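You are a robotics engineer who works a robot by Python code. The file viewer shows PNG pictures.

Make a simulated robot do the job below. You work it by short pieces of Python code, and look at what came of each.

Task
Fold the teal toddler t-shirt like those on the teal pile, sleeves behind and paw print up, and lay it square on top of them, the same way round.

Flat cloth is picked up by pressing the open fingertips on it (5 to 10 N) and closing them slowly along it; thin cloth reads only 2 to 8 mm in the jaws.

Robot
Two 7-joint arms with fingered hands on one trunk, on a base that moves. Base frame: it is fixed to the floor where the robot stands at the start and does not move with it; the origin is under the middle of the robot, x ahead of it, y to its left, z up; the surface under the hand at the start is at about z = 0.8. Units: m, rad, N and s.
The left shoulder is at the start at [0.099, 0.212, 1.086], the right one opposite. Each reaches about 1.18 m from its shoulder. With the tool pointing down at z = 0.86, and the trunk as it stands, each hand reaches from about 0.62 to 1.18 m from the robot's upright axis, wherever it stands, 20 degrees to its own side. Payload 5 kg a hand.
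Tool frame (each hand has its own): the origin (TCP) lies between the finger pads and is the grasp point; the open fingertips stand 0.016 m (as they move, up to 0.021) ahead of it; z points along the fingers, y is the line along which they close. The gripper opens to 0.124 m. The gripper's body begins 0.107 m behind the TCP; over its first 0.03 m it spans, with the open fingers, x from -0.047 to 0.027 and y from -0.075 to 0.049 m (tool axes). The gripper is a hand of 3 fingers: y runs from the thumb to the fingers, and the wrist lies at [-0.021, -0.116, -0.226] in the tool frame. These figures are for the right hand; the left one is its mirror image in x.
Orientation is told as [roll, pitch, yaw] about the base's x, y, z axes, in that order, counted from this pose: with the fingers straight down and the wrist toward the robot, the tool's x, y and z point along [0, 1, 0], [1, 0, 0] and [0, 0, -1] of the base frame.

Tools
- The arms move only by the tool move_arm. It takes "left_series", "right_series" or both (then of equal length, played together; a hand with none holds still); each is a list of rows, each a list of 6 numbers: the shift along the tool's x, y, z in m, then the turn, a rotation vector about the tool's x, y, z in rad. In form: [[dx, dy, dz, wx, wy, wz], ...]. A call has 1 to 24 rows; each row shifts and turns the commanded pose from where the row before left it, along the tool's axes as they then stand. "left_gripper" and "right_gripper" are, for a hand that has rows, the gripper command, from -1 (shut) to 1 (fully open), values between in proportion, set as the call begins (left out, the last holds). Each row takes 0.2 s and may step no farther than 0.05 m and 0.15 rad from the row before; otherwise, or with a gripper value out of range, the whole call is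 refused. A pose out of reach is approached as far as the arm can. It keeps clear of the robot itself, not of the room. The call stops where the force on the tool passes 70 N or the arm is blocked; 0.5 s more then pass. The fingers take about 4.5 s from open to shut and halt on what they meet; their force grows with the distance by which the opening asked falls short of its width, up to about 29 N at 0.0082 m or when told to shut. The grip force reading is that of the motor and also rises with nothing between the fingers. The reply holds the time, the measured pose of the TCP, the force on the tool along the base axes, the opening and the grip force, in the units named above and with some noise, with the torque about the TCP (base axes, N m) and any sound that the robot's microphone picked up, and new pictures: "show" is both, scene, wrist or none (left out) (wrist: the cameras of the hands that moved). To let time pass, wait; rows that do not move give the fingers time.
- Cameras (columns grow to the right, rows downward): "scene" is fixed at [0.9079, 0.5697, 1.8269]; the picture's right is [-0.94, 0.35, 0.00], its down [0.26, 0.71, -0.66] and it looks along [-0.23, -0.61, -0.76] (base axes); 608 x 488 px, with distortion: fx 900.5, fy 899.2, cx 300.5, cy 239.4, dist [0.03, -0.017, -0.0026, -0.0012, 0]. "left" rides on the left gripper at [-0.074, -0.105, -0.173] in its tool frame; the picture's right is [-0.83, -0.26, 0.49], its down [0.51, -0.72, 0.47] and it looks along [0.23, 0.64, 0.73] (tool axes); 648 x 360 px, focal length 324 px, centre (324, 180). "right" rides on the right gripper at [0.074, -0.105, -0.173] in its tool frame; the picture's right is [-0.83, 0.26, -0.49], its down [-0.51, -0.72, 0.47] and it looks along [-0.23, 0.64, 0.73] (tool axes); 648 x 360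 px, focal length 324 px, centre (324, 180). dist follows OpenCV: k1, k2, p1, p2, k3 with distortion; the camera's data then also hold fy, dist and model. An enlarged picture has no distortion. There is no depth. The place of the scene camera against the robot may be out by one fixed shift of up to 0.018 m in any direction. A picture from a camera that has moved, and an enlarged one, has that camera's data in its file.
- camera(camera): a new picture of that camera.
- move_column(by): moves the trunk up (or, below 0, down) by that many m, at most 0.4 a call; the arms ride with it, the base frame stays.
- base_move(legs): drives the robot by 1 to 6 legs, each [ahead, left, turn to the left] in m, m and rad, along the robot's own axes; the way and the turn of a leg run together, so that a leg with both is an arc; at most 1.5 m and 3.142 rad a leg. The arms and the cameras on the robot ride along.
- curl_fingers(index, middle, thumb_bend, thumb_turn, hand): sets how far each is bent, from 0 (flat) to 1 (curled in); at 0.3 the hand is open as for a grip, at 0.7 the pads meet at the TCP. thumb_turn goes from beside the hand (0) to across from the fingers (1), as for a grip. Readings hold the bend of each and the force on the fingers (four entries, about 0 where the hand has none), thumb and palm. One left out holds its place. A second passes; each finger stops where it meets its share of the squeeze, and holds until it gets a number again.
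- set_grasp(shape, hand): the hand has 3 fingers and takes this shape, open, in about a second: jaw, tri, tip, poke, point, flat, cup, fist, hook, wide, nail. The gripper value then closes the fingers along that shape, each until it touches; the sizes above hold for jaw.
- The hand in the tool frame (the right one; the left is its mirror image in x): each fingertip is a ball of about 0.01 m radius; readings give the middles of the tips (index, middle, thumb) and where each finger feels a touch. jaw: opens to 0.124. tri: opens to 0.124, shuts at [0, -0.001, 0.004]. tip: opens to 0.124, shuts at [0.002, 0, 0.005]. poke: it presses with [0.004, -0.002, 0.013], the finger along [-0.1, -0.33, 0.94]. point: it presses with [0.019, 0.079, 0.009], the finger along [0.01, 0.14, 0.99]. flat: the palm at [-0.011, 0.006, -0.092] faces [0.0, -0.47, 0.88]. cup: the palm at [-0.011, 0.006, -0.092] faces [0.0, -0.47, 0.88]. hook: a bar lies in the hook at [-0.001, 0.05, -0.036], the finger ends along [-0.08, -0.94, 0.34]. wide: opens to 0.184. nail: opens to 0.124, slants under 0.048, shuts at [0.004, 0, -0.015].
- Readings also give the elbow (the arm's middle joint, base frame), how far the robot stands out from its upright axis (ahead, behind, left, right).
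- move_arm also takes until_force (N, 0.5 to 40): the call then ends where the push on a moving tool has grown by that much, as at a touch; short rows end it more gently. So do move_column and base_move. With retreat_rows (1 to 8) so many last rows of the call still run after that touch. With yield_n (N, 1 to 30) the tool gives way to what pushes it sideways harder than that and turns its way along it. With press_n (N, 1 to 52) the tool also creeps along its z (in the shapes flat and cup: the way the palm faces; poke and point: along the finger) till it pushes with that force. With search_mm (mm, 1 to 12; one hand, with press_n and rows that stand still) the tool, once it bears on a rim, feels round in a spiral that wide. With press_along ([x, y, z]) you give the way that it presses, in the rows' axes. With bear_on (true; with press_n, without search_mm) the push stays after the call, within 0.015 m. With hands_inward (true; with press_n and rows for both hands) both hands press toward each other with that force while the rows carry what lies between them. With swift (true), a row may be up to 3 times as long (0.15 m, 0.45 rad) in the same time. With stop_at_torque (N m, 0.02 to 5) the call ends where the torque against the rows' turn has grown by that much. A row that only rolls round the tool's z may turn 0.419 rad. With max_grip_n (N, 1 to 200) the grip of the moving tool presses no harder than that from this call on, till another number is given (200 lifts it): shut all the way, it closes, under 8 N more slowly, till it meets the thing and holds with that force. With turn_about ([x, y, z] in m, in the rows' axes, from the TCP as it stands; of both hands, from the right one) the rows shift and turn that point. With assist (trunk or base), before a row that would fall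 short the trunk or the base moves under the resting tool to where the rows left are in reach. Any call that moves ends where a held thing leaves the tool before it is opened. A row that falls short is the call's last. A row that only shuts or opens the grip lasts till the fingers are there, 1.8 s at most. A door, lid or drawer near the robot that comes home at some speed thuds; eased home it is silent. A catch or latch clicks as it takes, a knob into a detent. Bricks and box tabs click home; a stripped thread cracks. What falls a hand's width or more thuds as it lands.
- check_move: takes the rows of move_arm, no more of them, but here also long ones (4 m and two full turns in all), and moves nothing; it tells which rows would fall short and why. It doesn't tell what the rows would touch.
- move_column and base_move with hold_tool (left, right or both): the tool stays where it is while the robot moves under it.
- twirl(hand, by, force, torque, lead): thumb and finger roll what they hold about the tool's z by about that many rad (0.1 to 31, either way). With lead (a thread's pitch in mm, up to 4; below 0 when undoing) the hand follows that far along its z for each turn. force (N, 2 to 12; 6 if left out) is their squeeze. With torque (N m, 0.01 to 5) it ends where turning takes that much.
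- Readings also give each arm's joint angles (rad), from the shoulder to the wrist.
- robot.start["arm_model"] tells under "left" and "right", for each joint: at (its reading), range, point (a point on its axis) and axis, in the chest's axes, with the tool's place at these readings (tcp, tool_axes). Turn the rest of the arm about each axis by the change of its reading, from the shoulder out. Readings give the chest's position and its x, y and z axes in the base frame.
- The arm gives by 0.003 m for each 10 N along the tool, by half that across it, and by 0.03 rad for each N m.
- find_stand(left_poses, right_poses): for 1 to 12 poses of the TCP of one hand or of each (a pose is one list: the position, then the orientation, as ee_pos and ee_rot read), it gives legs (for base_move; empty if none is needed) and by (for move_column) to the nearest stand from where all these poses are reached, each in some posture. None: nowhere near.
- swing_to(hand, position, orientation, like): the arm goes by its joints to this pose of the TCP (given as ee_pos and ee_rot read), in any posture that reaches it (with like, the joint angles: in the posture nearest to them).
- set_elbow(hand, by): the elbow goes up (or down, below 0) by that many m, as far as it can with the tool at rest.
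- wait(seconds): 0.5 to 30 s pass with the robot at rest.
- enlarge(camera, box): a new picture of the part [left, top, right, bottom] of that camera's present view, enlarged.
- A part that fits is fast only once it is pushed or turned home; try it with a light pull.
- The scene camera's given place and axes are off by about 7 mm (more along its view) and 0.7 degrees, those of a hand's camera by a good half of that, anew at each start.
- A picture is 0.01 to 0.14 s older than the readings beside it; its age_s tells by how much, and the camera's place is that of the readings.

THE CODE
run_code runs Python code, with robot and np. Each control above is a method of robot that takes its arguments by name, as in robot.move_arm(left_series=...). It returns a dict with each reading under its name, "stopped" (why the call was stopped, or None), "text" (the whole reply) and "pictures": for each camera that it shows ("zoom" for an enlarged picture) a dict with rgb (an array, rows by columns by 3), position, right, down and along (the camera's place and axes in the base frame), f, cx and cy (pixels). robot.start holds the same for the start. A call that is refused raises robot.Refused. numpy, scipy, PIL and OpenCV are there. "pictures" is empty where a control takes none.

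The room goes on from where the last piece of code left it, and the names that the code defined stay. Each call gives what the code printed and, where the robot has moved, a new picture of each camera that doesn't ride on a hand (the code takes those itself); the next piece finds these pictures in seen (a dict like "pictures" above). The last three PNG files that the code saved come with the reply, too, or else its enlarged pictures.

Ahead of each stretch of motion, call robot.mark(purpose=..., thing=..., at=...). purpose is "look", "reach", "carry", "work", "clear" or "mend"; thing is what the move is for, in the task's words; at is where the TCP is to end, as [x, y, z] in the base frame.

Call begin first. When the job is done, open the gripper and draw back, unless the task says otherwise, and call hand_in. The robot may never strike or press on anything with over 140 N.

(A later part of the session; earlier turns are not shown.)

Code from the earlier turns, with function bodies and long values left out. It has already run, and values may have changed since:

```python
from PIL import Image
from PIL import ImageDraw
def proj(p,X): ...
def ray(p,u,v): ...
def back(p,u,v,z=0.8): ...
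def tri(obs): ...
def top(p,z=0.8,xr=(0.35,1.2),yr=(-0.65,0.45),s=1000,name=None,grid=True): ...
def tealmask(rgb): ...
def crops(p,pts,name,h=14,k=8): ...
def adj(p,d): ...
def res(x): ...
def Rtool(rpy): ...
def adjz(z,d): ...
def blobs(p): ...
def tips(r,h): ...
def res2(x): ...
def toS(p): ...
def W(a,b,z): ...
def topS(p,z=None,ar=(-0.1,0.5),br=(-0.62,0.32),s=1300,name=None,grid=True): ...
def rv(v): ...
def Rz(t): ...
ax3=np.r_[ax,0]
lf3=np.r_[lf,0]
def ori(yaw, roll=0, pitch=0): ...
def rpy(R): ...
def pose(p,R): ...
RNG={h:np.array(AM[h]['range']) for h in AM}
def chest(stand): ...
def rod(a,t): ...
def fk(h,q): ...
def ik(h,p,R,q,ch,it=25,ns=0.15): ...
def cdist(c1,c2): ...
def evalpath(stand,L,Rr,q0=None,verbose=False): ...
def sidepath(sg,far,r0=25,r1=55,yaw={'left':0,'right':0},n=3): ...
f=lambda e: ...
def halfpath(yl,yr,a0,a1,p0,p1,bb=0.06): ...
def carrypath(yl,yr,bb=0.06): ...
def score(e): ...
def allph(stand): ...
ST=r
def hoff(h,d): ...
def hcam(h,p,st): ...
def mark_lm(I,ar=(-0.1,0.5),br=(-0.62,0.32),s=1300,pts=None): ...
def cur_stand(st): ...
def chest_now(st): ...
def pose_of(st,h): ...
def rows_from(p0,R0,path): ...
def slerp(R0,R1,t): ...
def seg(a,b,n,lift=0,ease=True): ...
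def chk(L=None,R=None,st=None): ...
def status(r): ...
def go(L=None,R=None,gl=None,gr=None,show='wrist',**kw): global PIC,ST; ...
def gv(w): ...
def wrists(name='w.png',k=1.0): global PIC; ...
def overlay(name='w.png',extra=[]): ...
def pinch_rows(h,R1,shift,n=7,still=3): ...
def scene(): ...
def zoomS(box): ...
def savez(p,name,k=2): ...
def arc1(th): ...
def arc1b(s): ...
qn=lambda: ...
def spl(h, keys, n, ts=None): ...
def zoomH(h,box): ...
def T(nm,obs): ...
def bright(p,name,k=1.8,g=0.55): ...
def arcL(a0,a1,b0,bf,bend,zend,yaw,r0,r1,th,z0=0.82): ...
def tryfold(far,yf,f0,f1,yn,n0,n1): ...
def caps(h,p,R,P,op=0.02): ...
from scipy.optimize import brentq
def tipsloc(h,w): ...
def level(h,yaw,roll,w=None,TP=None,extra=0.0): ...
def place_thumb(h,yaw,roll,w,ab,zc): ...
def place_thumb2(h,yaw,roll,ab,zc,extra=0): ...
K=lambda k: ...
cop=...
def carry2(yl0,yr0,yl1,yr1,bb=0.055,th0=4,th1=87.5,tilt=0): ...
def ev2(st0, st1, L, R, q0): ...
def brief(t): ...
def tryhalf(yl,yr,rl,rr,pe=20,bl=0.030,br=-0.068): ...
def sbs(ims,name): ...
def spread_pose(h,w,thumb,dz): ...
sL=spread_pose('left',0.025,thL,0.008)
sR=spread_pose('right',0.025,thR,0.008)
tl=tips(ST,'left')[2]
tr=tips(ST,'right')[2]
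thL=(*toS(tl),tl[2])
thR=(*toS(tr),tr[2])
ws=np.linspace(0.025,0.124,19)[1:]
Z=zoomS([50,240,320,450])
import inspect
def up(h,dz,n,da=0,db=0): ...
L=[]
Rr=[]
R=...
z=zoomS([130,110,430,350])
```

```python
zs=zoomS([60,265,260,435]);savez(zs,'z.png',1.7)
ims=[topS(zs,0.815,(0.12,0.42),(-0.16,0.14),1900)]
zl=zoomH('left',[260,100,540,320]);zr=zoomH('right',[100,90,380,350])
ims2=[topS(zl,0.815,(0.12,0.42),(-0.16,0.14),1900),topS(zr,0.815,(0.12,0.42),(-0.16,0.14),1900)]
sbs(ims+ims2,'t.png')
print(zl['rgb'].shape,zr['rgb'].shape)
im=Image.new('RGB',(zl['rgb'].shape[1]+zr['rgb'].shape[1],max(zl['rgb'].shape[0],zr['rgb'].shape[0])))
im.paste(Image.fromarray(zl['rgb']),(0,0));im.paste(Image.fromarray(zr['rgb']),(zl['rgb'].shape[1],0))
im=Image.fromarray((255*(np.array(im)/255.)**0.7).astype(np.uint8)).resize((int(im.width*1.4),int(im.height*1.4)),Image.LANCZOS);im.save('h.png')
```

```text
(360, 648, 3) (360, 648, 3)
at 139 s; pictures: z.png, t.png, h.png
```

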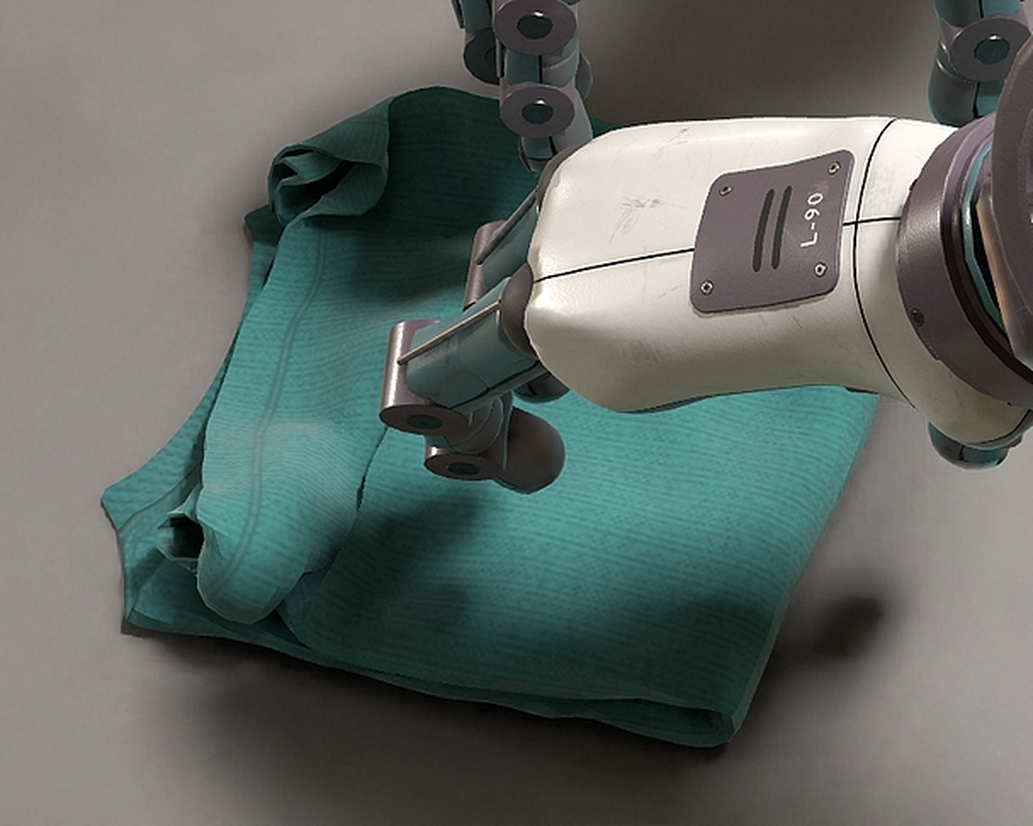

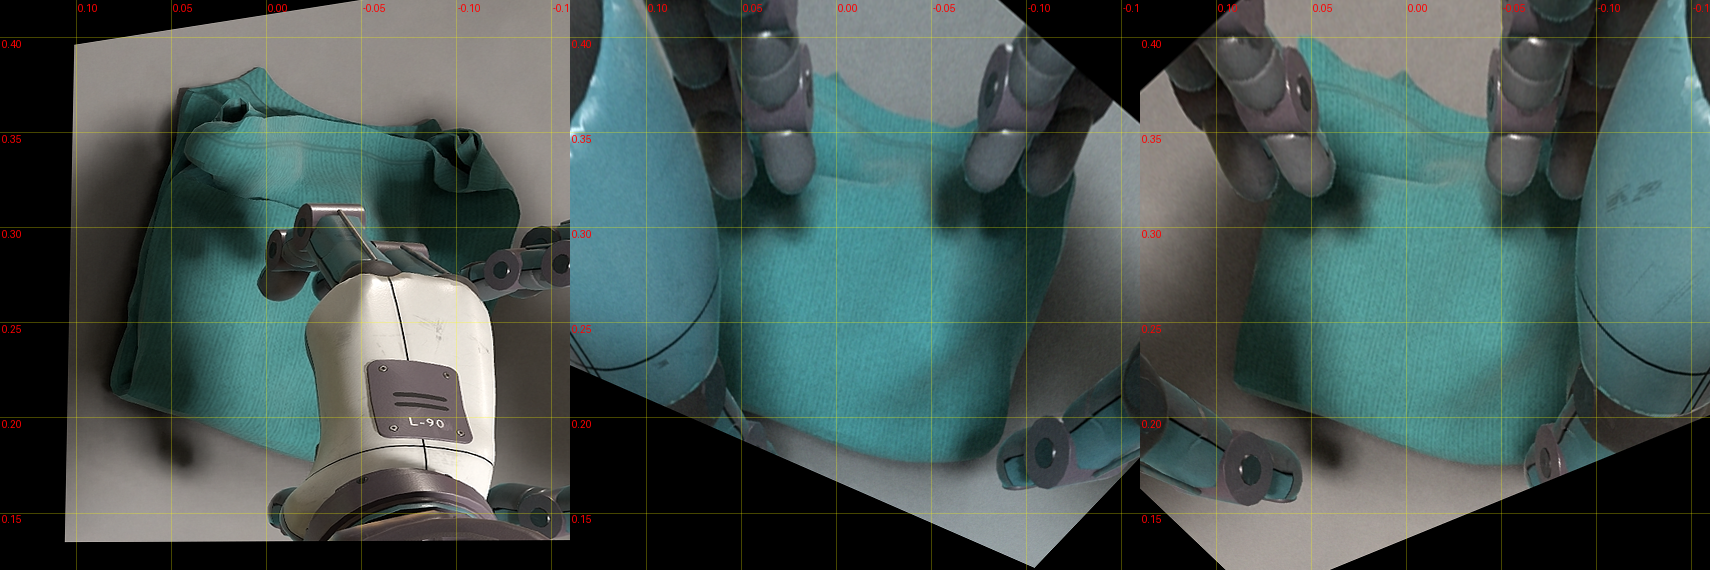

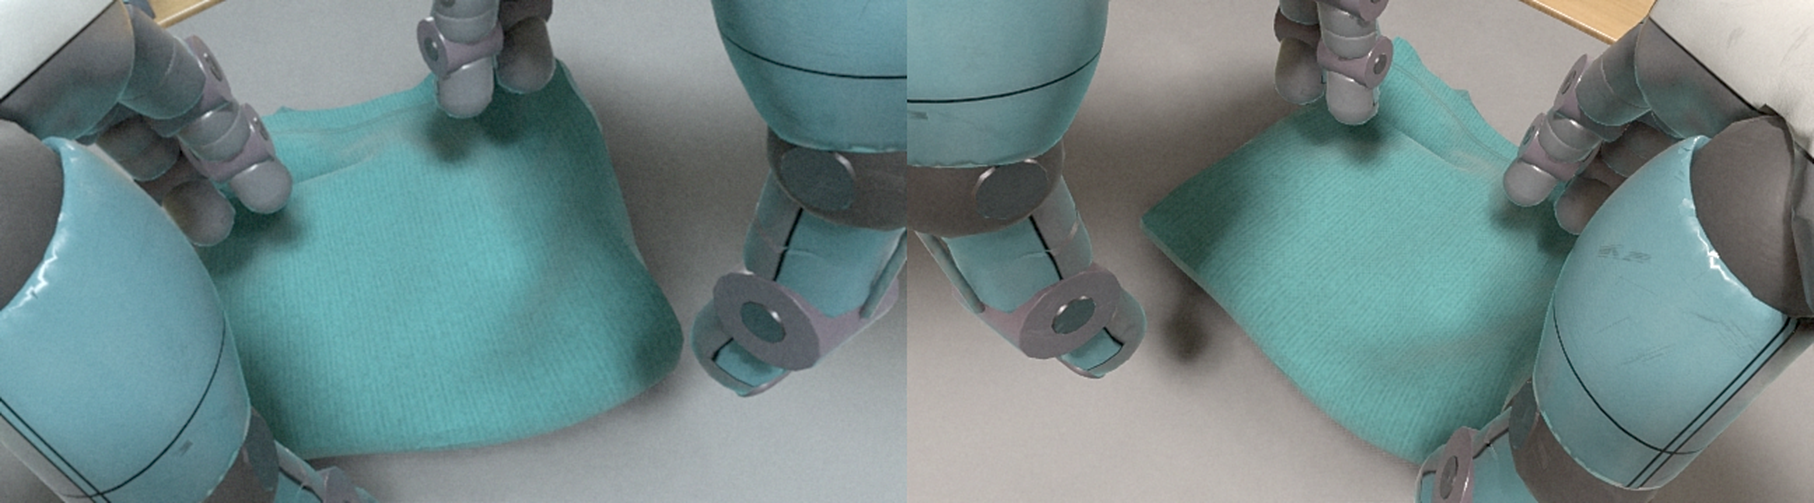

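```python
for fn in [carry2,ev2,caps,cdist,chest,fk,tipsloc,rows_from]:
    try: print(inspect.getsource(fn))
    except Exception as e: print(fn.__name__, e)
print(ST['text'])
print(RNG)
print(globals().get('qF'))
print(zs['rgb'].shape)
# triangulate hem top and corners
k=1.7
Hh=1.4
T('left fold corner',[(zs,728/k,742/k),(zr,(1143-907)/Hh,218/Hh)])
T('left collar tip',[(zs,102/k,497/k),(zr,(1468-907)/Hh,90/Hh),(zl,283/Hh,107/Hh)])
T('hem left top',[(zs,215/k,612/k),(zr,(1398-907)/Hh,38/Hh)])
```

```text
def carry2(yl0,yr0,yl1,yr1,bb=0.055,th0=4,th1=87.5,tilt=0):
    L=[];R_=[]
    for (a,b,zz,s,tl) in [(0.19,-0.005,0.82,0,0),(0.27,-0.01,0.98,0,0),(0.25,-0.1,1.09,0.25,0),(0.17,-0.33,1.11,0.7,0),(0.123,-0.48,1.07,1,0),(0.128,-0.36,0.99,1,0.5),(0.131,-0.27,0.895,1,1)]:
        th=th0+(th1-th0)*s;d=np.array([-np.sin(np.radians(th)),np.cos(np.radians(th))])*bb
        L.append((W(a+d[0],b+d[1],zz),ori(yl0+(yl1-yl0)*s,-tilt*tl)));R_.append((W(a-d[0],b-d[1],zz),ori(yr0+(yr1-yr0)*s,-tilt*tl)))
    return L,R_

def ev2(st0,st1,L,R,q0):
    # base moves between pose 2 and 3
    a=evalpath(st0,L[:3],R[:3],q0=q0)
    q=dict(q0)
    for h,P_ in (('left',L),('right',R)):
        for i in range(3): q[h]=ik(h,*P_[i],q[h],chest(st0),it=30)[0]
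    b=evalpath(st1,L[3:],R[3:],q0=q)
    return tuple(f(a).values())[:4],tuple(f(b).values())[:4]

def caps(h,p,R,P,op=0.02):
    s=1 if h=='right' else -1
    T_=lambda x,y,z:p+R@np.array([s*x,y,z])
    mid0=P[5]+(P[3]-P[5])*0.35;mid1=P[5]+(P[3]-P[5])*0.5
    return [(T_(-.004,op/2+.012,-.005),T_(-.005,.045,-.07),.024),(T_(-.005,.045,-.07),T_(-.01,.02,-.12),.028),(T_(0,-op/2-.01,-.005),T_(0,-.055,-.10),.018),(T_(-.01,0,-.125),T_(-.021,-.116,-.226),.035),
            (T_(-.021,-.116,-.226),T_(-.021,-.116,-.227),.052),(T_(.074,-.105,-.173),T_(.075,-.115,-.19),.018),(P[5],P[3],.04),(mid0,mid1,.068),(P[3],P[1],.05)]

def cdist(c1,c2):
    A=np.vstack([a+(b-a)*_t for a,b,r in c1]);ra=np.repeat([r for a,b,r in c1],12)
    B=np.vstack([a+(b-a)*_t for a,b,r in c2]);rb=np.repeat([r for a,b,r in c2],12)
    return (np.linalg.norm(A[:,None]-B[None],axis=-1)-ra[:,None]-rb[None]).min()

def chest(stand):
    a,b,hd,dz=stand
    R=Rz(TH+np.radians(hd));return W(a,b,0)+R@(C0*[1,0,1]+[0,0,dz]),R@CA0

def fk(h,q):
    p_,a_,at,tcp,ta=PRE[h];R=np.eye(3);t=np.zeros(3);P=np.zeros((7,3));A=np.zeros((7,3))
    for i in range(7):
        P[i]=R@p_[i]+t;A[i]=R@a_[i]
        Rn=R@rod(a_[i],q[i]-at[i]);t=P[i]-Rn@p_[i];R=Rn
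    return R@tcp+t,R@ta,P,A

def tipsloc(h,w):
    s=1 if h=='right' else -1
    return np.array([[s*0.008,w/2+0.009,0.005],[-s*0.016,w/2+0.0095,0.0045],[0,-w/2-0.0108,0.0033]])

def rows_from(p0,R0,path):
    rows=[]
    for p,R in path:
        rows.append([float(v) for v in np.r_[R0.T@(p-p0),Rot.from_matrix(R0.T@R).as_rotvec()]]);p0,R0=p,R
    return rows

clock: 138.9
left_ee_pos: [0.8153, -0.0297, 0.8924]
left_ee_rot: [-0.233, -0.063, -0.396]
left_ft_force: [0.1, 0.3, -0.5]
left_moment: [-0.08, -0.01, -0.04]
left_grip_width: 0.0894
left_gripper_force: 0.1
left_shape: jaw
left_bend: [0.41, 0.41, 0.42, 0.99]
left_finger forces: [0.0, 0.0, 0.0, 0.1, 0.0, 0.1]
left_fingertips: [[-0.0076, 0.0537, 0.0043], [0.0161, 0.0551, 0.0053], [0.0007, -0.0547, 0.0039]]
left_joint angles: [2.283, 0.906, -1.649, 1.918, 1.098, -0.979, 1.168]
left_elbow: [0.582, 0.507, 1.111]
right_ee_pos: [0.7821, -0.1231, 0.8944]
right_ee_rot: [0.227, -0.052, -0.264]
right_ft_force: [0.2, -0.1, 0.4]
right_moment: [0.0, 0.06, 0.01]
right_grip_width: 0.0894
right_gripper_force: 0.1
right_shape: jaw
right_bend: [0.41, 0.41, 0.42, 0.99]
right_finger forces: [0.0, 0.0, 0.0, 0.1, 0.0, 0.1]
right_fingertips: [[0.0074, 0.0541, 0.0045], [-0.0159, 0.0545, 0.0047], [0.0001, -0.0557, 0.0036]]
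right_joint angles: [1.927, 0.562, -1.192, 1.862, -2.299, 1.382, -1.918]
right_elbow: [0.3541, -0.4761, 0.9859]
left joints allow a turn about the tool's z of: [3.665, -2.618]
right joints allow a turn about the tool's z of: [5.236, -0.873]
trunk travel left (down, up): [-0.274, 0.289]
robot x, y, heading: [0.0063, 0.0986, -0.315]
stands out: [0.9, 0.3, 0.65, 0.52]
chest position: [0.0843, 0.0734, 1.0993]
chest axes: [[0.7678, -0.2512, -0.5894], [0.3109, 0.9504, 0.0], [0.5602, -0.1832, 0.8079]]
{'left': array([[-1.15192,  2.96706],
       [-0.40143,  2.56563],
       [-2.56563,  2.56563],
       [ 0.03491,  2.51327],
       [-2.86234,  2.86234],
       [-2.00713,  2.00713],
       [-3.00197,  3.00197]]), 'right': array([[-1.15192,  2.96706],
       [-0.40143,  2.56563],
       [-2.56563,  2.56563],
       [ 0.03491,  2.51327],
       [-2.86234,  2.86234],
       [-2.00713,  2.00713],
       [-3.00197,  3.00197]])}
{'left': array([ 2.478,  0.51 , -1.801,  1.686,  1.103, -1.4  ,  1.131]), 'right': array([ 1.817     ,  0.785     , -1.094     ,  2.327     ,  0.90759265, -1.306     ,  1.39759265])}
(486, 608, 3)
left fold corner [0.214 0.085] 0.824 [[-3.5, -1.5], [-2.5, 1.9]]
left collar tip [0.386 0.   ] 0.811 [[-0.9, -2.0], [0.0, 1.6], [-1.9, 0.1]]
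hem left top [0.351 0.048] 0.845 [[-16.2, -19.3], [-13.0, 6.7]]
at 139 s; pictures: none, as the robot has not moved
```

```python
def pair(a,b,z,th,tilt,cfg,half=0.057):
    # cfg: ((yawL,rollL,pitchL),(yawR,rollR,pitchR)) relative to the pair; th pair yaw in S; tilt+ = fingers point back along the pair's axis
    out=[]
    for s,c in zip((1,-1),cfg):
        d=np.array([-np.sin(np.radians(th)),np.cos(np.radians(th))])*half*s
        out.append((W(a+d[0],b+d[1],z),Rz(np.radians(th))@rv(lf3*np.radians(tilt))@ori(*c)))
    return out
TH0,TH1=-14,87.5
def keys(tilt):
    return [(0.2,-0.003,0.82,TH0,0),(0.235,-0.02,0.92,TH0,-5),(0.24,-0.08,1.04,5,-10),(0.19,-0.28,1.085,45,-10),(0.125,-0.47,1.06,80,-5),(0.122,-0.48,1.025,TH1,0),(0.126,-0.37,0.995,TH1,tilt*0.4),(0.13,-0.275,0.89,TH1,tilt)]
def full(cfg,tilt,half=0.057):
    P=[pair(*k,cfg,half) for k in keys(tilt)];return [p[0] for p in P],[p[1] for p in P]
import time,itertools
t0=time.time();res=[]
cfg=((-15,-8,0),(0,10,0))
L,Rr=full(cfg,25)
for (a,b) in [(-0.5,-0.6),(-0.5,-0.8),(-0.42,-0.75),(-0.4,-0.9),(-0.3,-0.92),(-0.2,-1.0)]:
    for hd in (30,45,60,75):
        for dz in (0,0.15):
            e=f(evalpath((a,b,hd,dz),L,Rr,q0=qn()));res.append(((a,b,hd,dz),e));print((a,b,hd,dz),e)
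print(time.time()-t0)
```

```text
(-0.5, -0.6, 30, 0) {'mL': 0.13, 'mR': 0.0, 'clear': 0.018, 'err': 0.078, 'low': 0.1}
(-0.5, -0.6, 30, 0.15) {'mL': 0.13, 'mR': 0.0, 'clear': 0.018, 'err': 0.126, 'low': 0.1}
(-0.5, -0.6, 45, 0) {'mL': 0.18, 'mR': 0.0, 'clear': 0.018, 'err': 0.109, 'low': 0.1}
(-0.5, -0.6, 45, 0.15) {'mL': 0.15, 'mR': 0.0, 'clear': 0.018, 'err': 0.153, 'low': 0.1}
(-0.5, -0.6, 60, 0) {'mL': 0.0, 'mR': 0.0, 'clear': 0.018, 'err': 0.1, 'low': 0.1}
(-0.5, -0.6, 60, 0.15) {'mL': 0.0, 'mR': 0.0, 'clear': 0.018, 'err': 0.149, 'low': 0.1}
(-0.5, -0.6, 75, 0) {'mL': 0.0, 'mR': 0.0, 'clear': 0.018, 'err': 0.269, 'low': 0.057}
(-0.5, -0.6, 75, 0.15) {'mL': 0.0, 'mR': 0.0, 'clear': 0.018, 'err': 0.284, 'low': 0.1}
(-0.5, -0.8, 30, 0) {'mL': 0.16, 'mR': 0.0, 'clear': 0.015, 'err': 0.103, 'low': 0.1}
(-0.5, -0.8, 30, 0.15) {'mL': 0.17, 'mR': 0.0, 'clear': 0.018, 'err': 1.579, 'low': 0.1}
(-0.5, -0.8, 45, 0) {'mL': 0.16, 'mR': 0.0, 'clear': 0.015, 'err': 0.123, 'low': 0.1}
(-0.5, -0.8, 45, 0.15) {'mL': 0.27, 'mR': 0.0, 'clear': 0.01, 'err': 0.148, 'low': 0.1}
(-0.5, -0.8, 60, 0) {'mL': 0.0, 'mR': 0.0, 'clear': 0.014, 'err': 1.777, 'low': -0.577}
(-0.5, -0.8, 60, 0.15) {'mL': 0.26, 'mR': 0.0, 'clear': 0.018, 'err': 0.213, 'low': 0.1}
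(-0.5, -0.8, 75, 0) {'mL': 0.0, 'mR': 0.0, 'clear': 0.018, 'err': 1.6, 'low': -0.335}
(-0.5, -0.8, 75, 0.15) {'mL': 0.0, 'mR': 0.0, 'clear': 0.018, 'err': 1.692, 'low': -0.248}
(-0.42, -0.75, 30, 0) {'mL': 0.11, 'mR': 0.03, 'clear': 0.018, 'err': 0.0, 'low': 0.1}
(-0.42, -0.75, 30, 0.15) {'mL': 0.1, 'mR': 0.0, 'clear': 0.017, 'err': 0.004, 'low': 0.1}
(-0.42, -0.75, 45, 0) {'mL': 0.0, 'mR': 0.05, 'clear': -0.032, 'err': 2.183, 'low': -0.552}
(-0.42, -0.75, 45, 0.15) {'mL': 0.17, 'mR': 0.0, 'clear': 0.018, 'err': 0.047, 'low': 0.1}
(-0.42, -0.75, 60, 0) {'mL': 0.24, 'mR': 0.02, 'clear': 0.018, 'err': 0.087, 'low': 0.1}
(-0.42, -0.75, 60, 0.15) {'mL': 0.26, 'mR': 0.0, 'clear': 0.016, 'err': 0.11, 'low': 0.1}
(-0.42, -0.75, 75, 0) {'mL': 0.1, 'mR': 0.0, 'clear': 0.018, 'err': 0.187, 'low': 0.1}
(-0.42, -0.75, 75, 0.15) {'mL': 0.0, 'mR': 0.0, 'clear': 0.018, 'err': 1.707, 'low': -0.269}
(-0.4, -0.9, 30, 0) {'mL': 0.0, 'mR': 0.0, 'clear': -0.053, 'err': 2.318, 'low': -0.538}
(-0.4, -0.9, 30, 0.15) {'mL': 0.0, 'mR': 0.0, 'clear': -0.045, 'err': 2.34, 'low': -0.414}
(-0.4, -0.9, 45, 0) {'mL': 0.26, 'mR': 0.0, 'clear': -0.006, 'err': 0.134, 'low': 0.1}
(-0.4, -0.9, 45, 0.15) {'mL': 0.26, 'mR': 0.01, 'clear': -0.002, 'err': 0.158, 'low': 0.1}
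(-0.4, -0.9, 60, 0) {'mL': 0.29, 'mR': 0.14, 'clear': 0.002, 'err': 0.195, 'low': 0.1}
(-0.4, -0.9, 60, 0.15) {'mL': 0.36, 'mR': 0.11, 'clear': -0.0, 'err': 0.221, 'low': 0.1}
(-0.4, -0.9, 75, 0) {'mL': 0.0, 'mR': 0.17, 'clear': 0.006, 'err': 1.633, 'low': -0.514}
(-0.4, -0.9, 75, 0.15) {'mL': 0.0, 'mR': 0.13, 'clear': -0.009, 'err': 1.625, 'low': -0.446}
(-0.3, -0.92, 30, 0) {'mL': 0.0, 'mR': 0.0, 'clear': -0.078, 'err': 2.171, 'low': -0.557}
(-0.3, -0.92, 30, 0.15) {'mL': 0.0, 'mR': 0.0, 'clear': -0.067, 'err': 2.289, 'low': -0.442}
(-0.3, -0.92, 45, 0) {'mL': 0.13, 'mR': 0.0, 'clear': -0.026, 'err': 0.099, 'low': 0.1}
(-0.3, -0.92, 45, 0.15) {'mL': 0.0, 'mR': 0.0, 'clear': -0.057, 'err': 2.486, 'low': -0.454}
(-0.3, -0.92, 60, 0) {'mL': 0.27, 'mR': 0.23, 'clear': -0.016, 'err': 0.149, 'low': 0.1}
(-0.3, -0.92, 60, 0.15) {'mL': 0.19, 'mR': 0.18, 'clear': -0.011, 'err': 0.172, 'low': 0.1}
(-0.3, -0.92, 75, 0) {'mL': 0.26, 'mR': 0.17, 'clear': -0.013, 'err': 0.215, 'low': 0.1}
(-0.3, -0.92, 75, 0.15) {'mL': 0.25, 'mR': 0.08, 'clear': -0.017, 'err': 0.241, 'low': 0.1}
(-0.2, -1.0, 30, 0) {'mL': 0.0, 'mR': 0.0, 'clear': -0.105, 'err': 2.177, 'low': -0.6}
(-0.2, -1.0, 30, 0.15) {'mL': 0.0, 'mR': 0.0, 'clear': -0.084, 'err': 2.292, 'low': -0.454}
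(-0.2, -1.0, 45, 0) {'mL': 0.0, 'mR': 0.0, 'clear': -0.09, 'err': 1.821, 'low': -0.592}
(-0.2, -1.0, 45, 0.15) {'mL': 0.0, 'mR': 0.0, 'clear': -0.08, 'err': 2.314, 'low': -0.38}
(-0.2, -1.0, 60, 0) {'mL': 0.15, 'mR': 0.04, 'clear': -0.034, 'err': 0.172, 'low': 0.1}
(-0.2, -1.0, 60, 0.15) {'mL': 0.07, 'mR': 0.03, 'clear': -0.03, 'err': 0.196, 'low': 0.1}
(-0.2, -1.0, 75, 0) {'mL': 0.29, 'mR': 0.17, 'clear': -0.038, 'err': 0.236, 'low': 0.1}
(-0.2, -1.0, 75, 0.15) {'mL': 0.22, 'mR': 0.08, 'clear': -0.04, 'err': 0.262, 'low': 0.1}
2.300198793411255
at 139 s; pictures: none, as the robot has not moved
```

```python
def lay_keys(tilt):
    return [(0.122,-0.48,1.08,TH1,0),(0.122,-0.48,1.025,TH1,0),(0.126,-0.37,0.995,TH1,tilt*0.4),(0.13,-0.275,0.89,TH1,tilt)]
def evlay(stand,cfg,tilt,half=0.057,verbose=False):
    # start with the pair ahead of the robot as it would ride along
    a,b,hd,dz=stand;c,s=np.cos(np.radians(hd)),np.sin(np.radians(hd))
    k0=(a+0.8*c,b+0.8*s,1.08,hd-5,0);k1=lay_keys(tilt)[0]
    ks=[k0,tuple((np.array(k0)+k1)/2)]+lay_keys(tilt)
    P=[pair(*k,cfg,half) for k in ks]
    return f(evalpath(stand,[p[0] for p in P],[p[1] for p in P],q0=qn(),verbose=verbose))
res=[]
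for a in (-0.55,-0.45,-0.35,-0.25):
  for b in (-0.7,-0.8,-0.9,-1.0):
    if np.hypot(max(-0.049-a,0),max(-0.617-b,0))<0.42: continue
    for hd in (25,35,45,55,65):
        for dz in (0,0.12):
            e=evlay((a,b,hd,dz),cfg,30)
            if e['err']<0.003: res.append((min(e['mL'],e['mR']),(a,b,hd,dz),e))
res.sort(key=lambda x:-x[0])
for r_ in res[:25]: print(r_[1:])
print(len(res))
print([ (r_[1],r_[0]) for r_ in res if r_[1][3]==0])
```

```text
((-0.25, -1.0, 65, 0), {'mL': 0.29, 'mR': 0.34, 'clear': 0.018, 'err': 0.0, 'low': 0.154})
((-0.25, -1.0, 65, 0.12), {'mL': 0.23, 'mR': 0.29, 'clear': 0.018, 'err': 0.0, 'low': 0.154})
((-0.25, -1.0, 55, 0), {'mL': 0.2, 'mR': 0.26, 'clear': 0.018, 'err': 0.0, 'low': 0.154})
((-0.35, -1.0, 65, 0), {'mL': 0.34, 'mR': 0.13, 'clear': 0.018, 'err': 0.0, 'low': 0.154})
((-0.25, -1.0, 55, 0.12), {'mL': 0.13, 'mR': 0.24, 'clear': 0.018, 'err': 0.0, 'low': 0.154})
((-0.35, -1.0, 65, 0.12), {'mL': 0.37, 'mR': 0.11, 'clear': 0.018, 'err': 0.0, 'low': 0.154})
((-0.25, -1.0, 45, 0), {'mL': 0.11, 'mR': 0.15, 'clear': 0.018, 'err': 0.0, 'low': 0.154})
((-0.35, -1.0, 55, 0), {'mL': 0.28, 'mR': 0.05, 'clear': 0.018, 'err': 0.0, 'low': 0.154})
((-0.45, -0.8, 55, 0), {'mL': 0.23, 'mR': 0.04, 'clear': 0.018, 'err': 0.0, 'low': 0.154})
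((-0.45, -0.9, 65, 0), {'mL': 0.31, 'mR': 0.04, 'clear': 0.018, 'err': 0.0, 'low': 0.154})
((-0.25, -1.0, 45, 0.12), {'mL': 0.04, 'mR': 0.13, 'clear': 0.018, 'err': 0.0, 'low': 0.154})
((-0.45, -0.8, 45, 0), {'mL': 0.19, 'mR': 0.03, 'clear': 0.018, 'err': 0.0, 'low': 0.154})
((-0.35, -1.0, 55, 0.12), {'mL': 0.32, 'mR': 0.02, 'clear': 0.018, 'err': 0.0, 'low': 0.154})
((-0.45, -0.9, 65, 0.12), {'mL': 0.33, 'mR': 0.01, 'clear': 0.018, 'err': 0.0, 'low': 0.154})
((-0.45, -0.8, 45, 0.12), {'mL': 0.21, 'mR': 0.0, 'clear': 0.018, 'err': 0.0, 'low': 0.154})
((-0.25, -1.0, 35, 0), {'mL': 0.02, 'mR': 0.0, 'clear': 0.018, 'err': 0.002, 'low': 0.154})
16
[((-0.25, -1.0, 65, 0), 0.29), ((-0.25, -1.0, 55, 0), 0.2), ((-0.35, -1.0, 65, 0), 0.13), ((-0.25, -1.0, 45, 0), 0.11), ((-0.35, -1.0, 55, 0), 0.05), ((-0.45, -0.8, 55, 0), 0.04), ((-0.45, -0.9, 65, 0), 0.04), ((-0.45, -0.8, 45, 0), 0.03), ((-0.25, -1.0, 35, 0), 0.0)]
at 139 s; pictures: none, as the robot has not moved
```

```python
q=qn();qF={'left':q['left'].copy(),'right':q['right'].copy()};qF['right'][4]+=np.pi;qF['right'][5]*=-1;qF['right'][6]+=np.pi
print(qF)
for cfg in [((-15,-8,0),(0,10,0)),((-20,-5,0),(15,5,0))]:
  for tilt in (15,35):
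    L,Rr=full(cfg,tilt);res=[]
    for a in (-0.65,-0.58,-0.5):
      for b in (-0.11,-0.25,-0.4,-0.55):
        for hd in (-10,1,15,30):
            for dz in (0,0.12):
                e=f(evalpath((a,b,hd,dz),L,Rr,q0=qF))
                if e['err']<0.003: res.append((min(e['mL'],e['mR']),(a,b,hd,dz),e))
    res.sort(key=lambda x:-x[0]);print(cfg,tilt,len(res))
    for r_ in res[:8]: print('  ',r_[1:])
    print('   present',f(evalpath(cur_stand(ST),L,Rr,q0=qF)))
```

```text
{'left': array([ 2.283,  0.906, -1.649,  1.918,  1.098, -0.979,  1.168]), 'right': array([ 1.927     ,  0.562     , -1.192     ,  1.862     ,  0.84259265, -1.382     ,  1.22359265])}
((-15, -8, 0), (0, 10, 0)) 15 35
   ((-0.58, -0.55, 30, 0.12), {'mL': 0.15, 'mR': 0.34, 'clear': 0.018, 'err': 0.0, 'low': 0.1})
   ((-0.58, -0.55, 30, 0), {'mL': 0.14, 'mR': 0.3, 'clear': 0.018, 'err': 0.0, 'low': 0.1})
   ((-0.5, -0.55, 30, 0.12), {'mL': 0.14, 'mR': 0.25, 'clear': 0.018, 'err': 0.0, 'low': 0.1})
   ((-0.65, -0.55, 15, 0.12), {'mL': 0.12, 'mR': 0.23, 'clear': 0.018, 'err': 0.0, 'low': 0.1})
   ((-0.58, -0.4, 15, 0.12), {'mL': 0.12, 'mR': 0.37, 'clear': 0.018, 'err': 0.0, 'low': 0.1})
   ((-0.58, -0.55, 15, 0.12), {'mL': 0.12, 'mR': 0.28, 'clear': 0.018, 'err': 0.0, 'low': 0.1})
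   ((-0.5, -0.55, 30, 0), {'mL': 0.12, 'mR': 0.25, 'clear': 0.018, 'err': 0.0, 'low': 0.1})
   ((-0.65, -0.4, 15, 0.12), {'mL': 0.11, 'mR': 0.47, 'clear': 0.005, 'err': 0.0, 'low': 0.1})
   present {'mL': 0.0, 'mR': 0.23, 'clear': -0.054, 'err': 0.105, 'low': 0.1}
((-15, -8, 0), (0, 10, 0)) 35 34
   ((-0.58, -0.55, 30, 0.12), {'mL': 0.15, 'mR': 0.34, 'clear': 0.018, 'err': 0.0, 'low': 0.1})
   ((-0.58, -0.55, 30, 0), {'mL': 0.14, 'mR': 0.3, 'clear': 0.018, 'err': 0.0, 'low': 0.1})
   ((-0.5, -0.55, 30, 0.12), {'mL': 0.14, 'mR': 0.25, 'clear': 0.018, 'err': 0.0, 'low': 0.1})
   ((-0.65, -0.55, 15, 0.12), {'mL': 0.12, 'mR': 0.23, 'clear': 0.018, 'err': 0.0, 'low': 0.1})
   ((-0.58, -0.4, 15, 0.12), {'mL': 0.12, 'mR': 0.37, 'clear': 0.018, 'err': 0.0, 'low': 0.1})
   ((-0.58, -0.55, 15, 0.12), {'mL': 0.12, 'mR': 0.28, 'clear': 0.018, 'err': 0.0, 'low': 0.1})
   ((-0.5, -0.55, 30, 0), {'mL': 0.12, 'mR': 0.25, 'clear': 0.018, 'err': 0.0, 'low': 0.1})
   ((-0.65, -0.4, 15, 0.12), {'mL': 0.11, 'mR': 0.46, 'clear': 0.005, 'err': 0.0, 'low': 0.1})
   present {'mL': 0.0, 'mR': 0.23, 'clear': -0.054, 'err': 0.105, 'low': 0.1}
((-20, -5, 0), (15, 5, 0)) 15 44
   ((-0.58, -0.55, 30, 0.12), {'mL': 0.16, 'mR': 0.43, 'clear': 0.031, 'err': 0.0, 'low': 0.103})
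   ((-0.58, -0.55, 30, 0), {'mL': 0.15, 'mR': 0.37, 'clear': 0.031, 'err': 0.0, 'low': 0.103})
   ((-0.5, -0.55, 30, 0.12), {'mL': 0.15, 'mR': 0.33, 'clear': 0.031, 'err': 0.0, 'low': 0.103})
   ((-0.65, -0.55, 15, 0.12), {'mL': 0.13, 'mR': 0.26, 'clear': 0.025, 'err': 0.0, 'low': 0.103})
   ((-0.58, -0.4, 15, 0.12), {'mL': 0.13, 'mR': 0.46, 'clear': 0.019, 'err': 0.0, 'low': 0.103})
   ((-0.5, -0.4, 15, 0.12), {'mL': 0.13, 'mR': 0.36, 'clear': 0.031, 'err': 0.0, 'low': 0.103})
   ((-0.5, -0.55, 15, 0.12), {'mL': 0.13, 'mR': 0.33, 'clear': 0.031, 'err': 0.0, 'low': 0.103})
   ((-0.5, -0.55, 30, 0), {'mL': 0.13, 'mR': 0.3, 'clear': 0.031, 'err': 0.0, 'low': 0.103})
   present {'mL': 0.0, 'mR': 0.16, 'clear': -0.064, 'err': 0.094, 'low': 0.103}
((-20, -5, 0), (15, 5, 0)) 35 42
   ((-0.58, -0.55, 30, 0.12), {'mL': 0.16, 'mR': 0.43, 'clear': 0.031, 'err': 0.0, 'low': 0.103})
   ((-0.58, -0.55, 30, 0), {'mL': 0.15, 'mR': 0.33, 'clear': 0.031, 'err': 0.0, 'low': 0.103})
   ((-0.5, -0.55, 30, 0.12), {'mL': 0.15, 'mR': 0.33, 'clear': 0.031, 'err': 0.0, 'low': 0.103})
   ((-0.65, -0.55, 15, 0.12), {'mL': 0.13, 'mR': 0.26, 'clear': 0.015, 'err': 0.0, 'low': 0.103})
   ((-0.58, -0.4, 15, 0.12), {'mL': 0.13, 'mR': 0.45, 'clear': 0.019, 'err': 0.0, 'low': 0.103})
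   ((-0.5, -0.4, 15, 0.12), {'mL': 0.13, 'mR': 0.36, 'clear': 0.031, 'err': 0.0, 'low': 0.103})
   ((-0.5, -0.55, 15, 0.12), {'mL': 0.13, 'mR': 0.33, 'clear': 0.031, 'err': 0.0, 'low': 0.103})
   ((-0.5, -0.55, 30, 0), {'mL': 0.13, 'mR': 0.3, 'clear': 0.031, 'err': 0.0, 'low': 0.103})
   present {'mL': 0.0, 'mR': 0.16, 'clear': -0.064, 'err': 0.094, 'low': 0.103}
at 139 s; pictures: none, as the robot has not moved
```

```python
cfg=((-17,-6,0),(10,7,0))
L,Rr=full(cfg,35)
print(f(evalpath((-0.58,-0.52,27,0.0),L,Rr,q0=qF,verbose=True)))
p=scene()
for nm,(u,v) in dict(leg1=(450,106),leg2=(603,104),base=(580,335),base2=(585,470)).items(): print(nm,toS(back(p,u,v,0)).round(2),toS(back(p,u,v,0.25)).round(2))
savez(p,'s.png',2)
```

```text
left [ 2.09  0.55 -1.46  0.99  1.95 -1.07 -0.67] 0.0 elbow [-0.31  0.1 ] 1.04
right [ 2.03  0.28 -1.43  1.48  0.72 -1.63  1.71] 0.0 elbow [ 0.06 -0.54] 1.01
  clear 0.023
left [ 2.17  0.5  -1.38  0.95  1.94 -1.1  -0.65] 0.0 elbow [-0.29  0.09] 1.08
right [ 2.19  0.31 -1.46  1.47  0.78 -1.66  1.66] 0.0 elbow [ 0.07 -0.55] 1.08
  clear 0.023
left [ 2.35  0.62 -1.48  1.34  1.65 -0.92  0.06] 0.0 elbow [-0.34  0.12] 1.15
right [ 2.31  0.51 -1.4   1.62  0.89 -1.48  1.3 ] 0.0 elbow [ 0.08 -0.65] 1.14
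  clear 0.023
left [ 2.57  0.43 -1.58  1.84  1.1  -1.46  1.47] 0.0 elbow [-0.29  0.05] 1.25
right [ 2.27  0.96 -1.23  1.79  1.48 -1.13  0.39] 0.0 elbow [ 0.04 -0.86] 1.12
  clear 0.023
left [ 2.75 -0.07 -1.65  1.73  1.51 -1.88  2.33] 0.0 elbow [-0.2  -0.16] 1.33
right [ 2.15  1.18 -1.11  1.74  2.07 -1.36 -0.46] 0.0 elbow [-0.01 -0.95] 1.09
  clear 0.023
left [ 2.75 -0.1  -1.7   1.7   1.61 -1.83  2.5 ] 0.0 elbow [-0.19 -0.18] 1.33
right [ 2.13  1.13 -1.13  1.7   2.07 -1.45 -0.56] 0.0 elbow [ 0.   -0.93] 1.08
  clear 0.023
left [ 2.62  0.21 -1.68  1.86  1.54 -1.66  2.43] 0.0 elbow [-0.23 -0.03] 1.28
right [ 2.21  0.85 -1.27  1.57  1.9  -1.56 -0.39] 0.0 elbow [ 0.06 -0.81] 1.1
  clear 0.023
left [ 2.36  0.53 -1.66  1.91  1.47 -1.37  2.28] 0.0 elbow [-0.3  0.1] 1.15
right [ 2.24  0.52 -1.52  1.3   1.79 -1.66 -0.33] 0.0 elbow [ 0.08 -0.65] 1.1
  clear 0.023
{'mL': 0.13, 'mR': 0.35, 'clear': 0.023, 'err': 0.0, 'low': 0.102}
leg1 [-0.39 -1.42] [-0.32 -1.14]
leg2 [-0.86 -1.42] [-0.72 -1.14]
base [-0.6  -0.58] [-0.5  -0.42]
base2 [-0.53 -0.23] [-0.45 -0.11]
at 139 s; pictures: s.png
```

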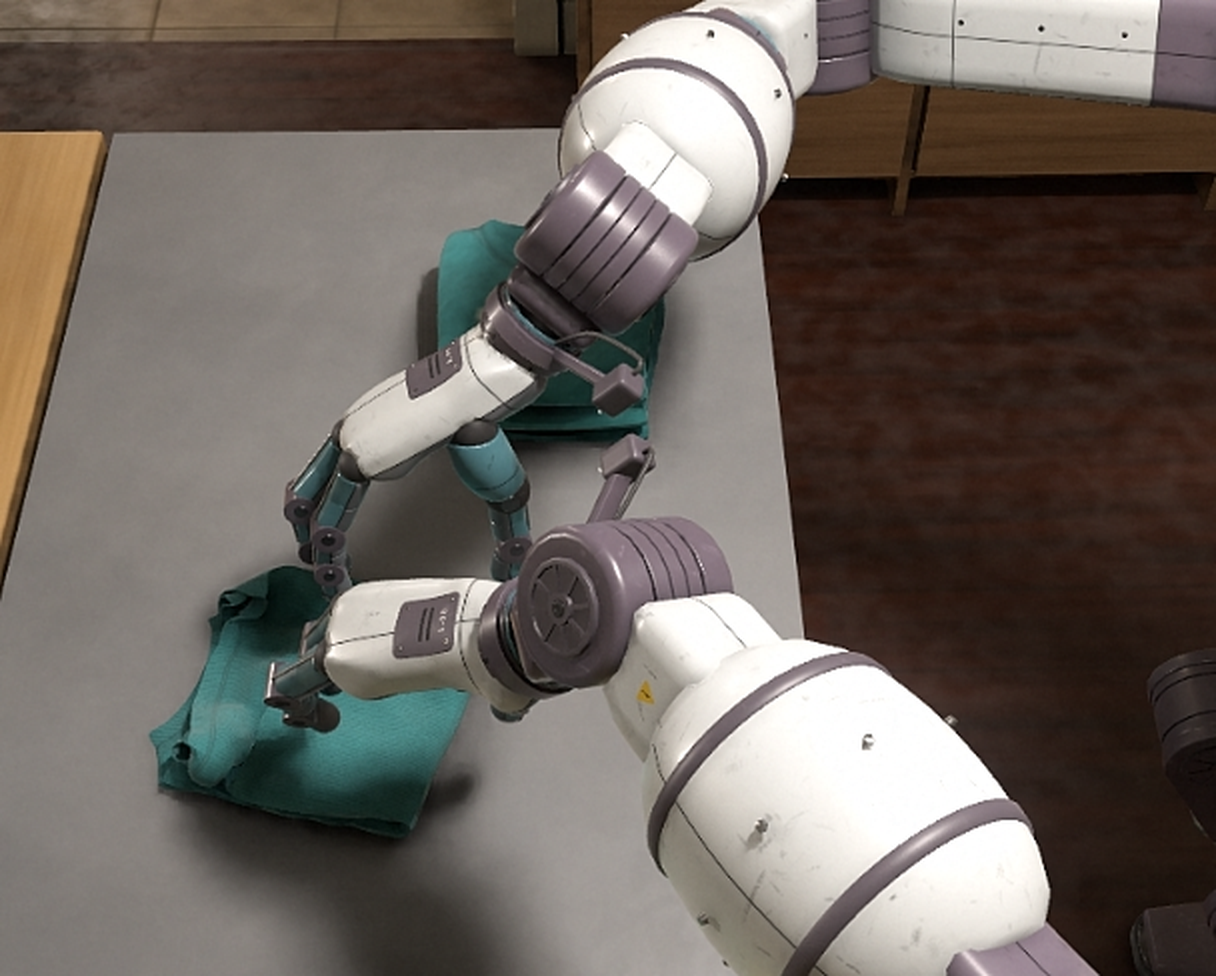

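```python
def asif(P,stand):
    a0,b0,h0,_=cur_stand(ST);a,b,hd,dz=stand
    Rr_=Rz(np.radians(h0-hd));return [(W(a0,b0,0)+Rr_@(p-W(a,b,0))-[0,0,dz],Rr_@R) for p,R in P]
def short(t): return t[:900]
# flip option: left arm only can be tested; move right arm aside is not needed for reach, so test left alone
for st_ in [(-0.58,-0.52,27,0.0),(-0.58,-0.52,27,0.1)]:
    print(st_,short(chk(asif(L,st_),None)))
cfg0=((-15,-8,0),(0,10,0))
for st_ in [(-0.25,-1.0,65,0),(-0.3,-0.97,62,0),(-0.38,-0.92,58,0)]:
    a,b,hd,dz=st_;c,s=np.cos(np.radians(hd)),np.sin(np.radians(hd))
    k0=(a+0.8*c,b+0.8*s,1.08,hd-5,0);k1=lay_keys(30)[0]
    ks=[k0,tuple((np.array(k0)+k1)/2)]+lay_keys(30)
    P=[pair(*k,cfg0) for k in ks]
    print(st_,short(chk(asif([p[0] for p in P],st_),asif([p[1] for p in P],st_))))
```

```text
(-0.58, -0.52, 27, 0.0) left hand would fall short: row 4, 5, 6, 7, 8 (row 4: the arm would meet the other arm; short by 0.061 m and 0.175 rad; the last pose is in reach with the trunk moved by 0.1 m; with assist the robot looks for a place from which the rows are in reach)
left fingertips at the last pose, as now bent (base frame): [[0.688, -0.18, 0.859], [0.677, -0.16, 0.852], [0.599, -0.209, 0.914]]
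(-0.58, -0.52, 27, 0.1) left hand would fall short: row 4, 5, 6, 7, 8 (row 4: the arm would meet the other arm; short by 0.133 m and 0.384 rad; another posture of the arm reaches the last pose; with assist the robot looks for a place from which the rows are in reach)
left fingertips at the last pose, as now bent (base frame): [[0.688, -0.18, 0.759], [0.677, -0.16, 0.752], [0.599, -0.209, 0.814]]
(-0.25, -1.0, 65, 0) every row is in reach
left fingertips at the last pose, as now bent (base frame): [[0.812, -0.153, 0.863], [0.815, -0.13, 0.857], [0.718, -0.125, 0.911]]
right fingertips at the last pose, as now bent (base frame): [[0.82, -0.235, 0.86], [0.821, -0.259, 0.856], [0.727, -0.251, 0.915]]
(-0.3, -0.97, 62, 0) every row is in reach
left fingertips at the last pose, as now bent (base frame): [[0.803, -0.165, 0.863], [0.805, -0.142, 0.857], [0.708, -0.142, 0.911]]
right fingertips at the last pose, as now bent (base frame): [[0.815, -0.247, 0.86], [0.817, -0.27, 0.856], [0.723, -0.267, 0.915]]
(-0.38, -0.92, 58, 0) every row is in reach
left fingertips at the last pose, as now bent (base frame): [[0.79, -0.198, 0.863], [0.79, -0.175, 0.856], [0.693, -0.182, 0.911]]
right fingertips at the last pose, as now bent (base frame): [[0.808, -0.279, 0.86], [0.812, -0.302, 0.856], [0.718, -0.305, 0.915]]
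at 139 s; pictures: scene
```

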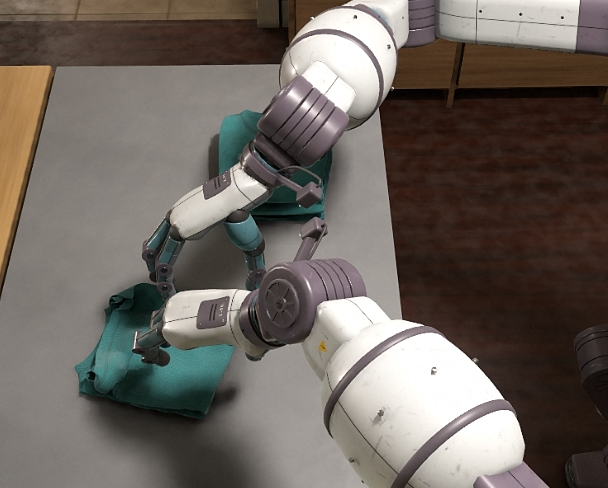

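```python
CM=np.array([0.3705,-0.0435]);TH0=-13.5
uu=np.array([np.cos(np.radians(TH0)),np.sin(np.radians(TH0))]);vv=np.array([-uu[1],uu[0]])
UV=lambda u,v:CM+uu*u+vv*v
w=0.034
G={}
for h,yaw,roll,v,zt in (('left',-10,-9,0.057,0.8125),('right',2,10,-0.057,0.815)):
    TP=tipsloc(h,w)
    Rof=lambda pi:Rz(np.radians(TH0))@ori(yaw,roll,pi)
    pi=brentq(lambda pi:(TP@Rof(pi).T)[:2,2].min()-(TP@Rof(pi).T)[2,2]-0.005,-30,30)
    R=Rof(pi);t=TP@R.T
    # thumb centre 0.013 outside the edge
    p=W(*UV(-0.187-0.013,v),zt)-t[2]
    s=toS(p);dv=v-(s-CM)@vv;p=p+(W(*(vv*dv),0)-W(0,0,0))
    G[h]=(p,R);print(h,round(pi,1),toS(p).round(4),p[2].round(4),[(toS(p+x).round(3),round((p+x)[2],4)) for x in t])
print(evalpath(cur_stand(ST),[G['left']],[G['right']],q0=qn()))
hov={h:(G[h][0]+[0,0,0.03],G[h][1]) for h in G}
L=seg(pose_of(ST,'left'),hov['left'],10);Rr=seg(pose_of(ST,'right'),hov['right'],10)
print(brief(chk(L,Rr)))
robot.mark(purpose='reach',thing='teal toddler t-shirt',at=[float(x) for x in G['left'][0]])
r=go(L,Rr,gl=gv(w),gr=gv(w),show=None)
overlay()
print([(h,[toS(t).round(3) for t in tips(ST,h)]) for h in G])
```

```text
left -7.3 [0.2152 0.0524] 0.82 [(array([0.236, 0.034]), np.float64(0.8201)), (array([0.246, 0.056]), np.float64(0.8175)), (array([0.19 , 0.063]), np.float64(0.8125))]
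right -9.0 [ 0.1889 -0.0585] 0.8227 [(array([ 0.216, -0.055]), np.float64(0.8234)), (array([ 0.213, -0.079]), np.float64(0.82)), (array([ 0.163, -0.053]), np.float64(0.815))]
{'mL': np.float64(0.65), 'mR': np.float64(0.35), 'clear': np.float64(0.012), 'err': np.float64(0.0), 'low': np.float64(0.1)}
every row is in reach
t 141.4 stopped None
  left S [0.215  0.0524] z 0.851 F [0.0, -0.1, -0.1] w 0.0346 g 0.0 ff [0.0, 0.1, 0.0, 0.0, 0.0, 0.0] q [2.24, 0.96, -1.7, 1.87, 1.19, -0.73, 0.71]
  right S [ 0.1887 -0.0582] z 0.8528 F [0.1, -0.1, 0.5] w 0.0335 g 0.0 ff [0.0, 0.0, 0.0, 0.0, 0.0, 0.0] q [1.9, 0.49, -1.29, 1.95, -2.6, 1.62, -1.59]
[('left', [array([0.236, 0.035]), array([0.246, 0.054]), array([0.189, 0.062])]), ('right', [array([ 0.217, -0.055]), array([ 0.212, -0.078]), array([ 0.163, -0.052])])]
at 141 s; pictures: scene, left.png, right.png
```

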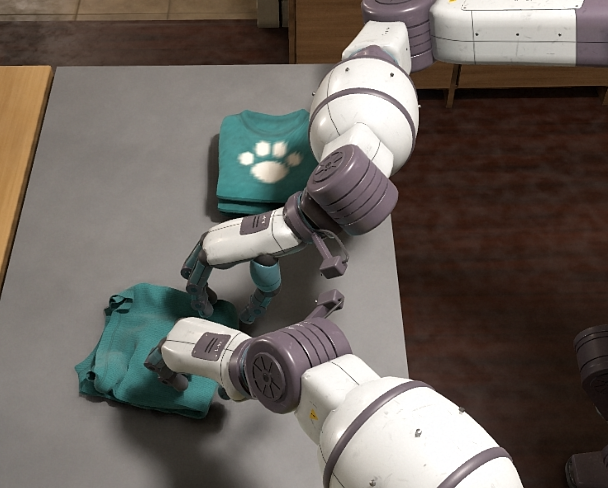

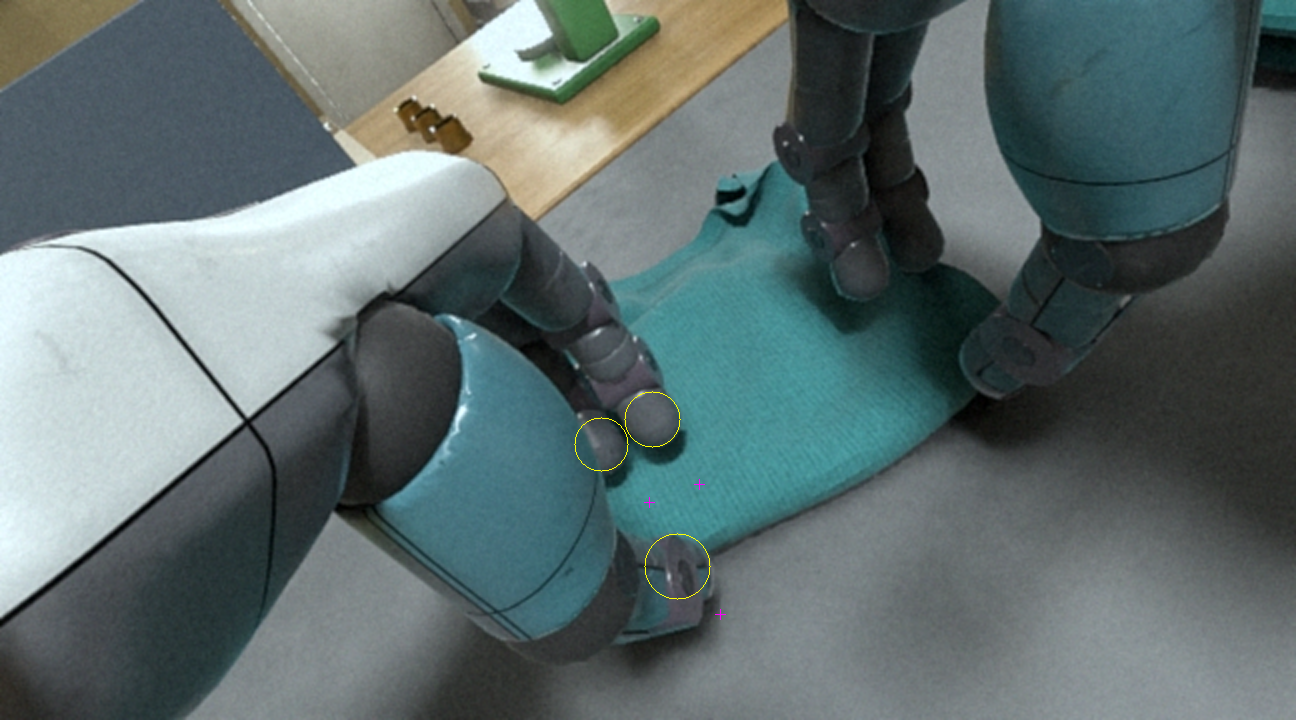

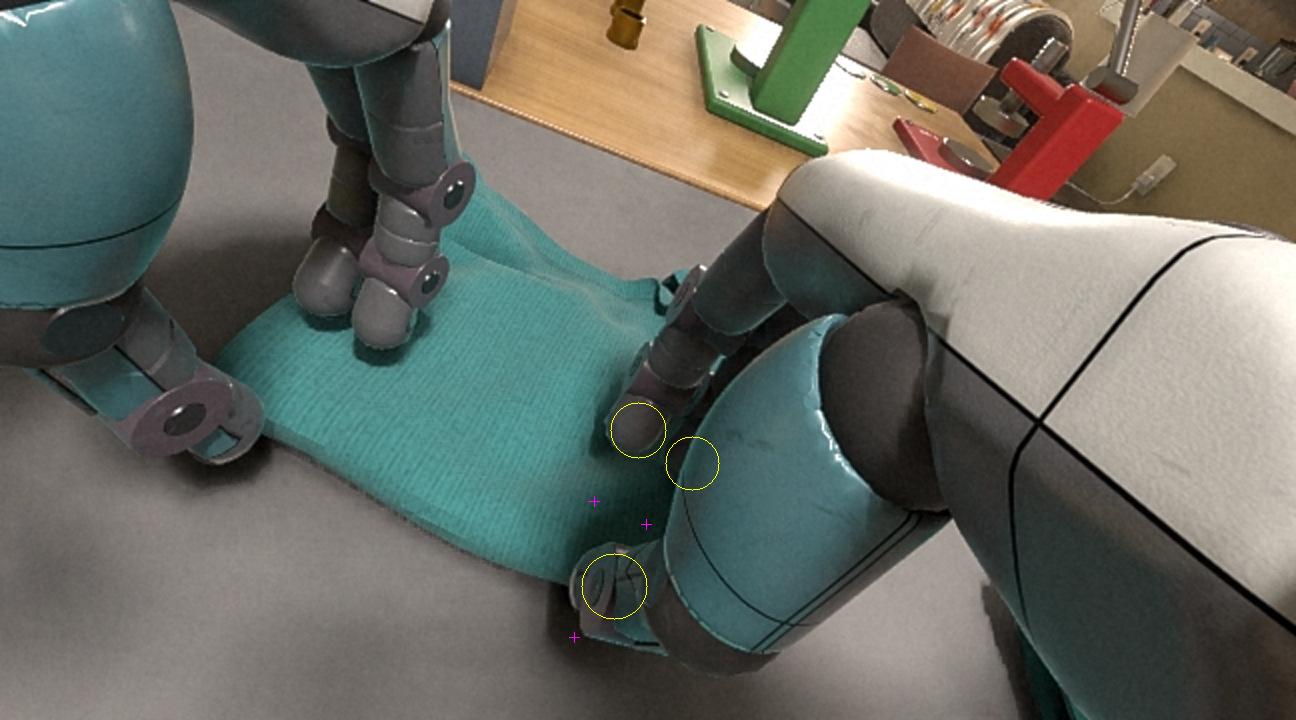

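```python
pl=hcam('left',PIC['left'],ST);pr=hcam('right',PIC['right'],ST);zs=zoomS([60,265,280,440])
ims=[]
for p in (pl,pr,zs):
    I=topS(p,0.814,(0.13,0.33),(-0.13,0.12),2300);D=ImageDraw.Draw(I)
    for h in G:
        for t in tips(ST,h):
            a,b=toS(t);x,y=(0.12-b)*2300,(0.33-a)*2300;D.ellipse([x-23,y-23,x+23,y+23],outline=(255,0,255))
    ims.append(I)
sbs(ims,'t.png');savez(zs,'z.png',1.7)
```

```text
at 141 s; pictures: t.png, z.png
```

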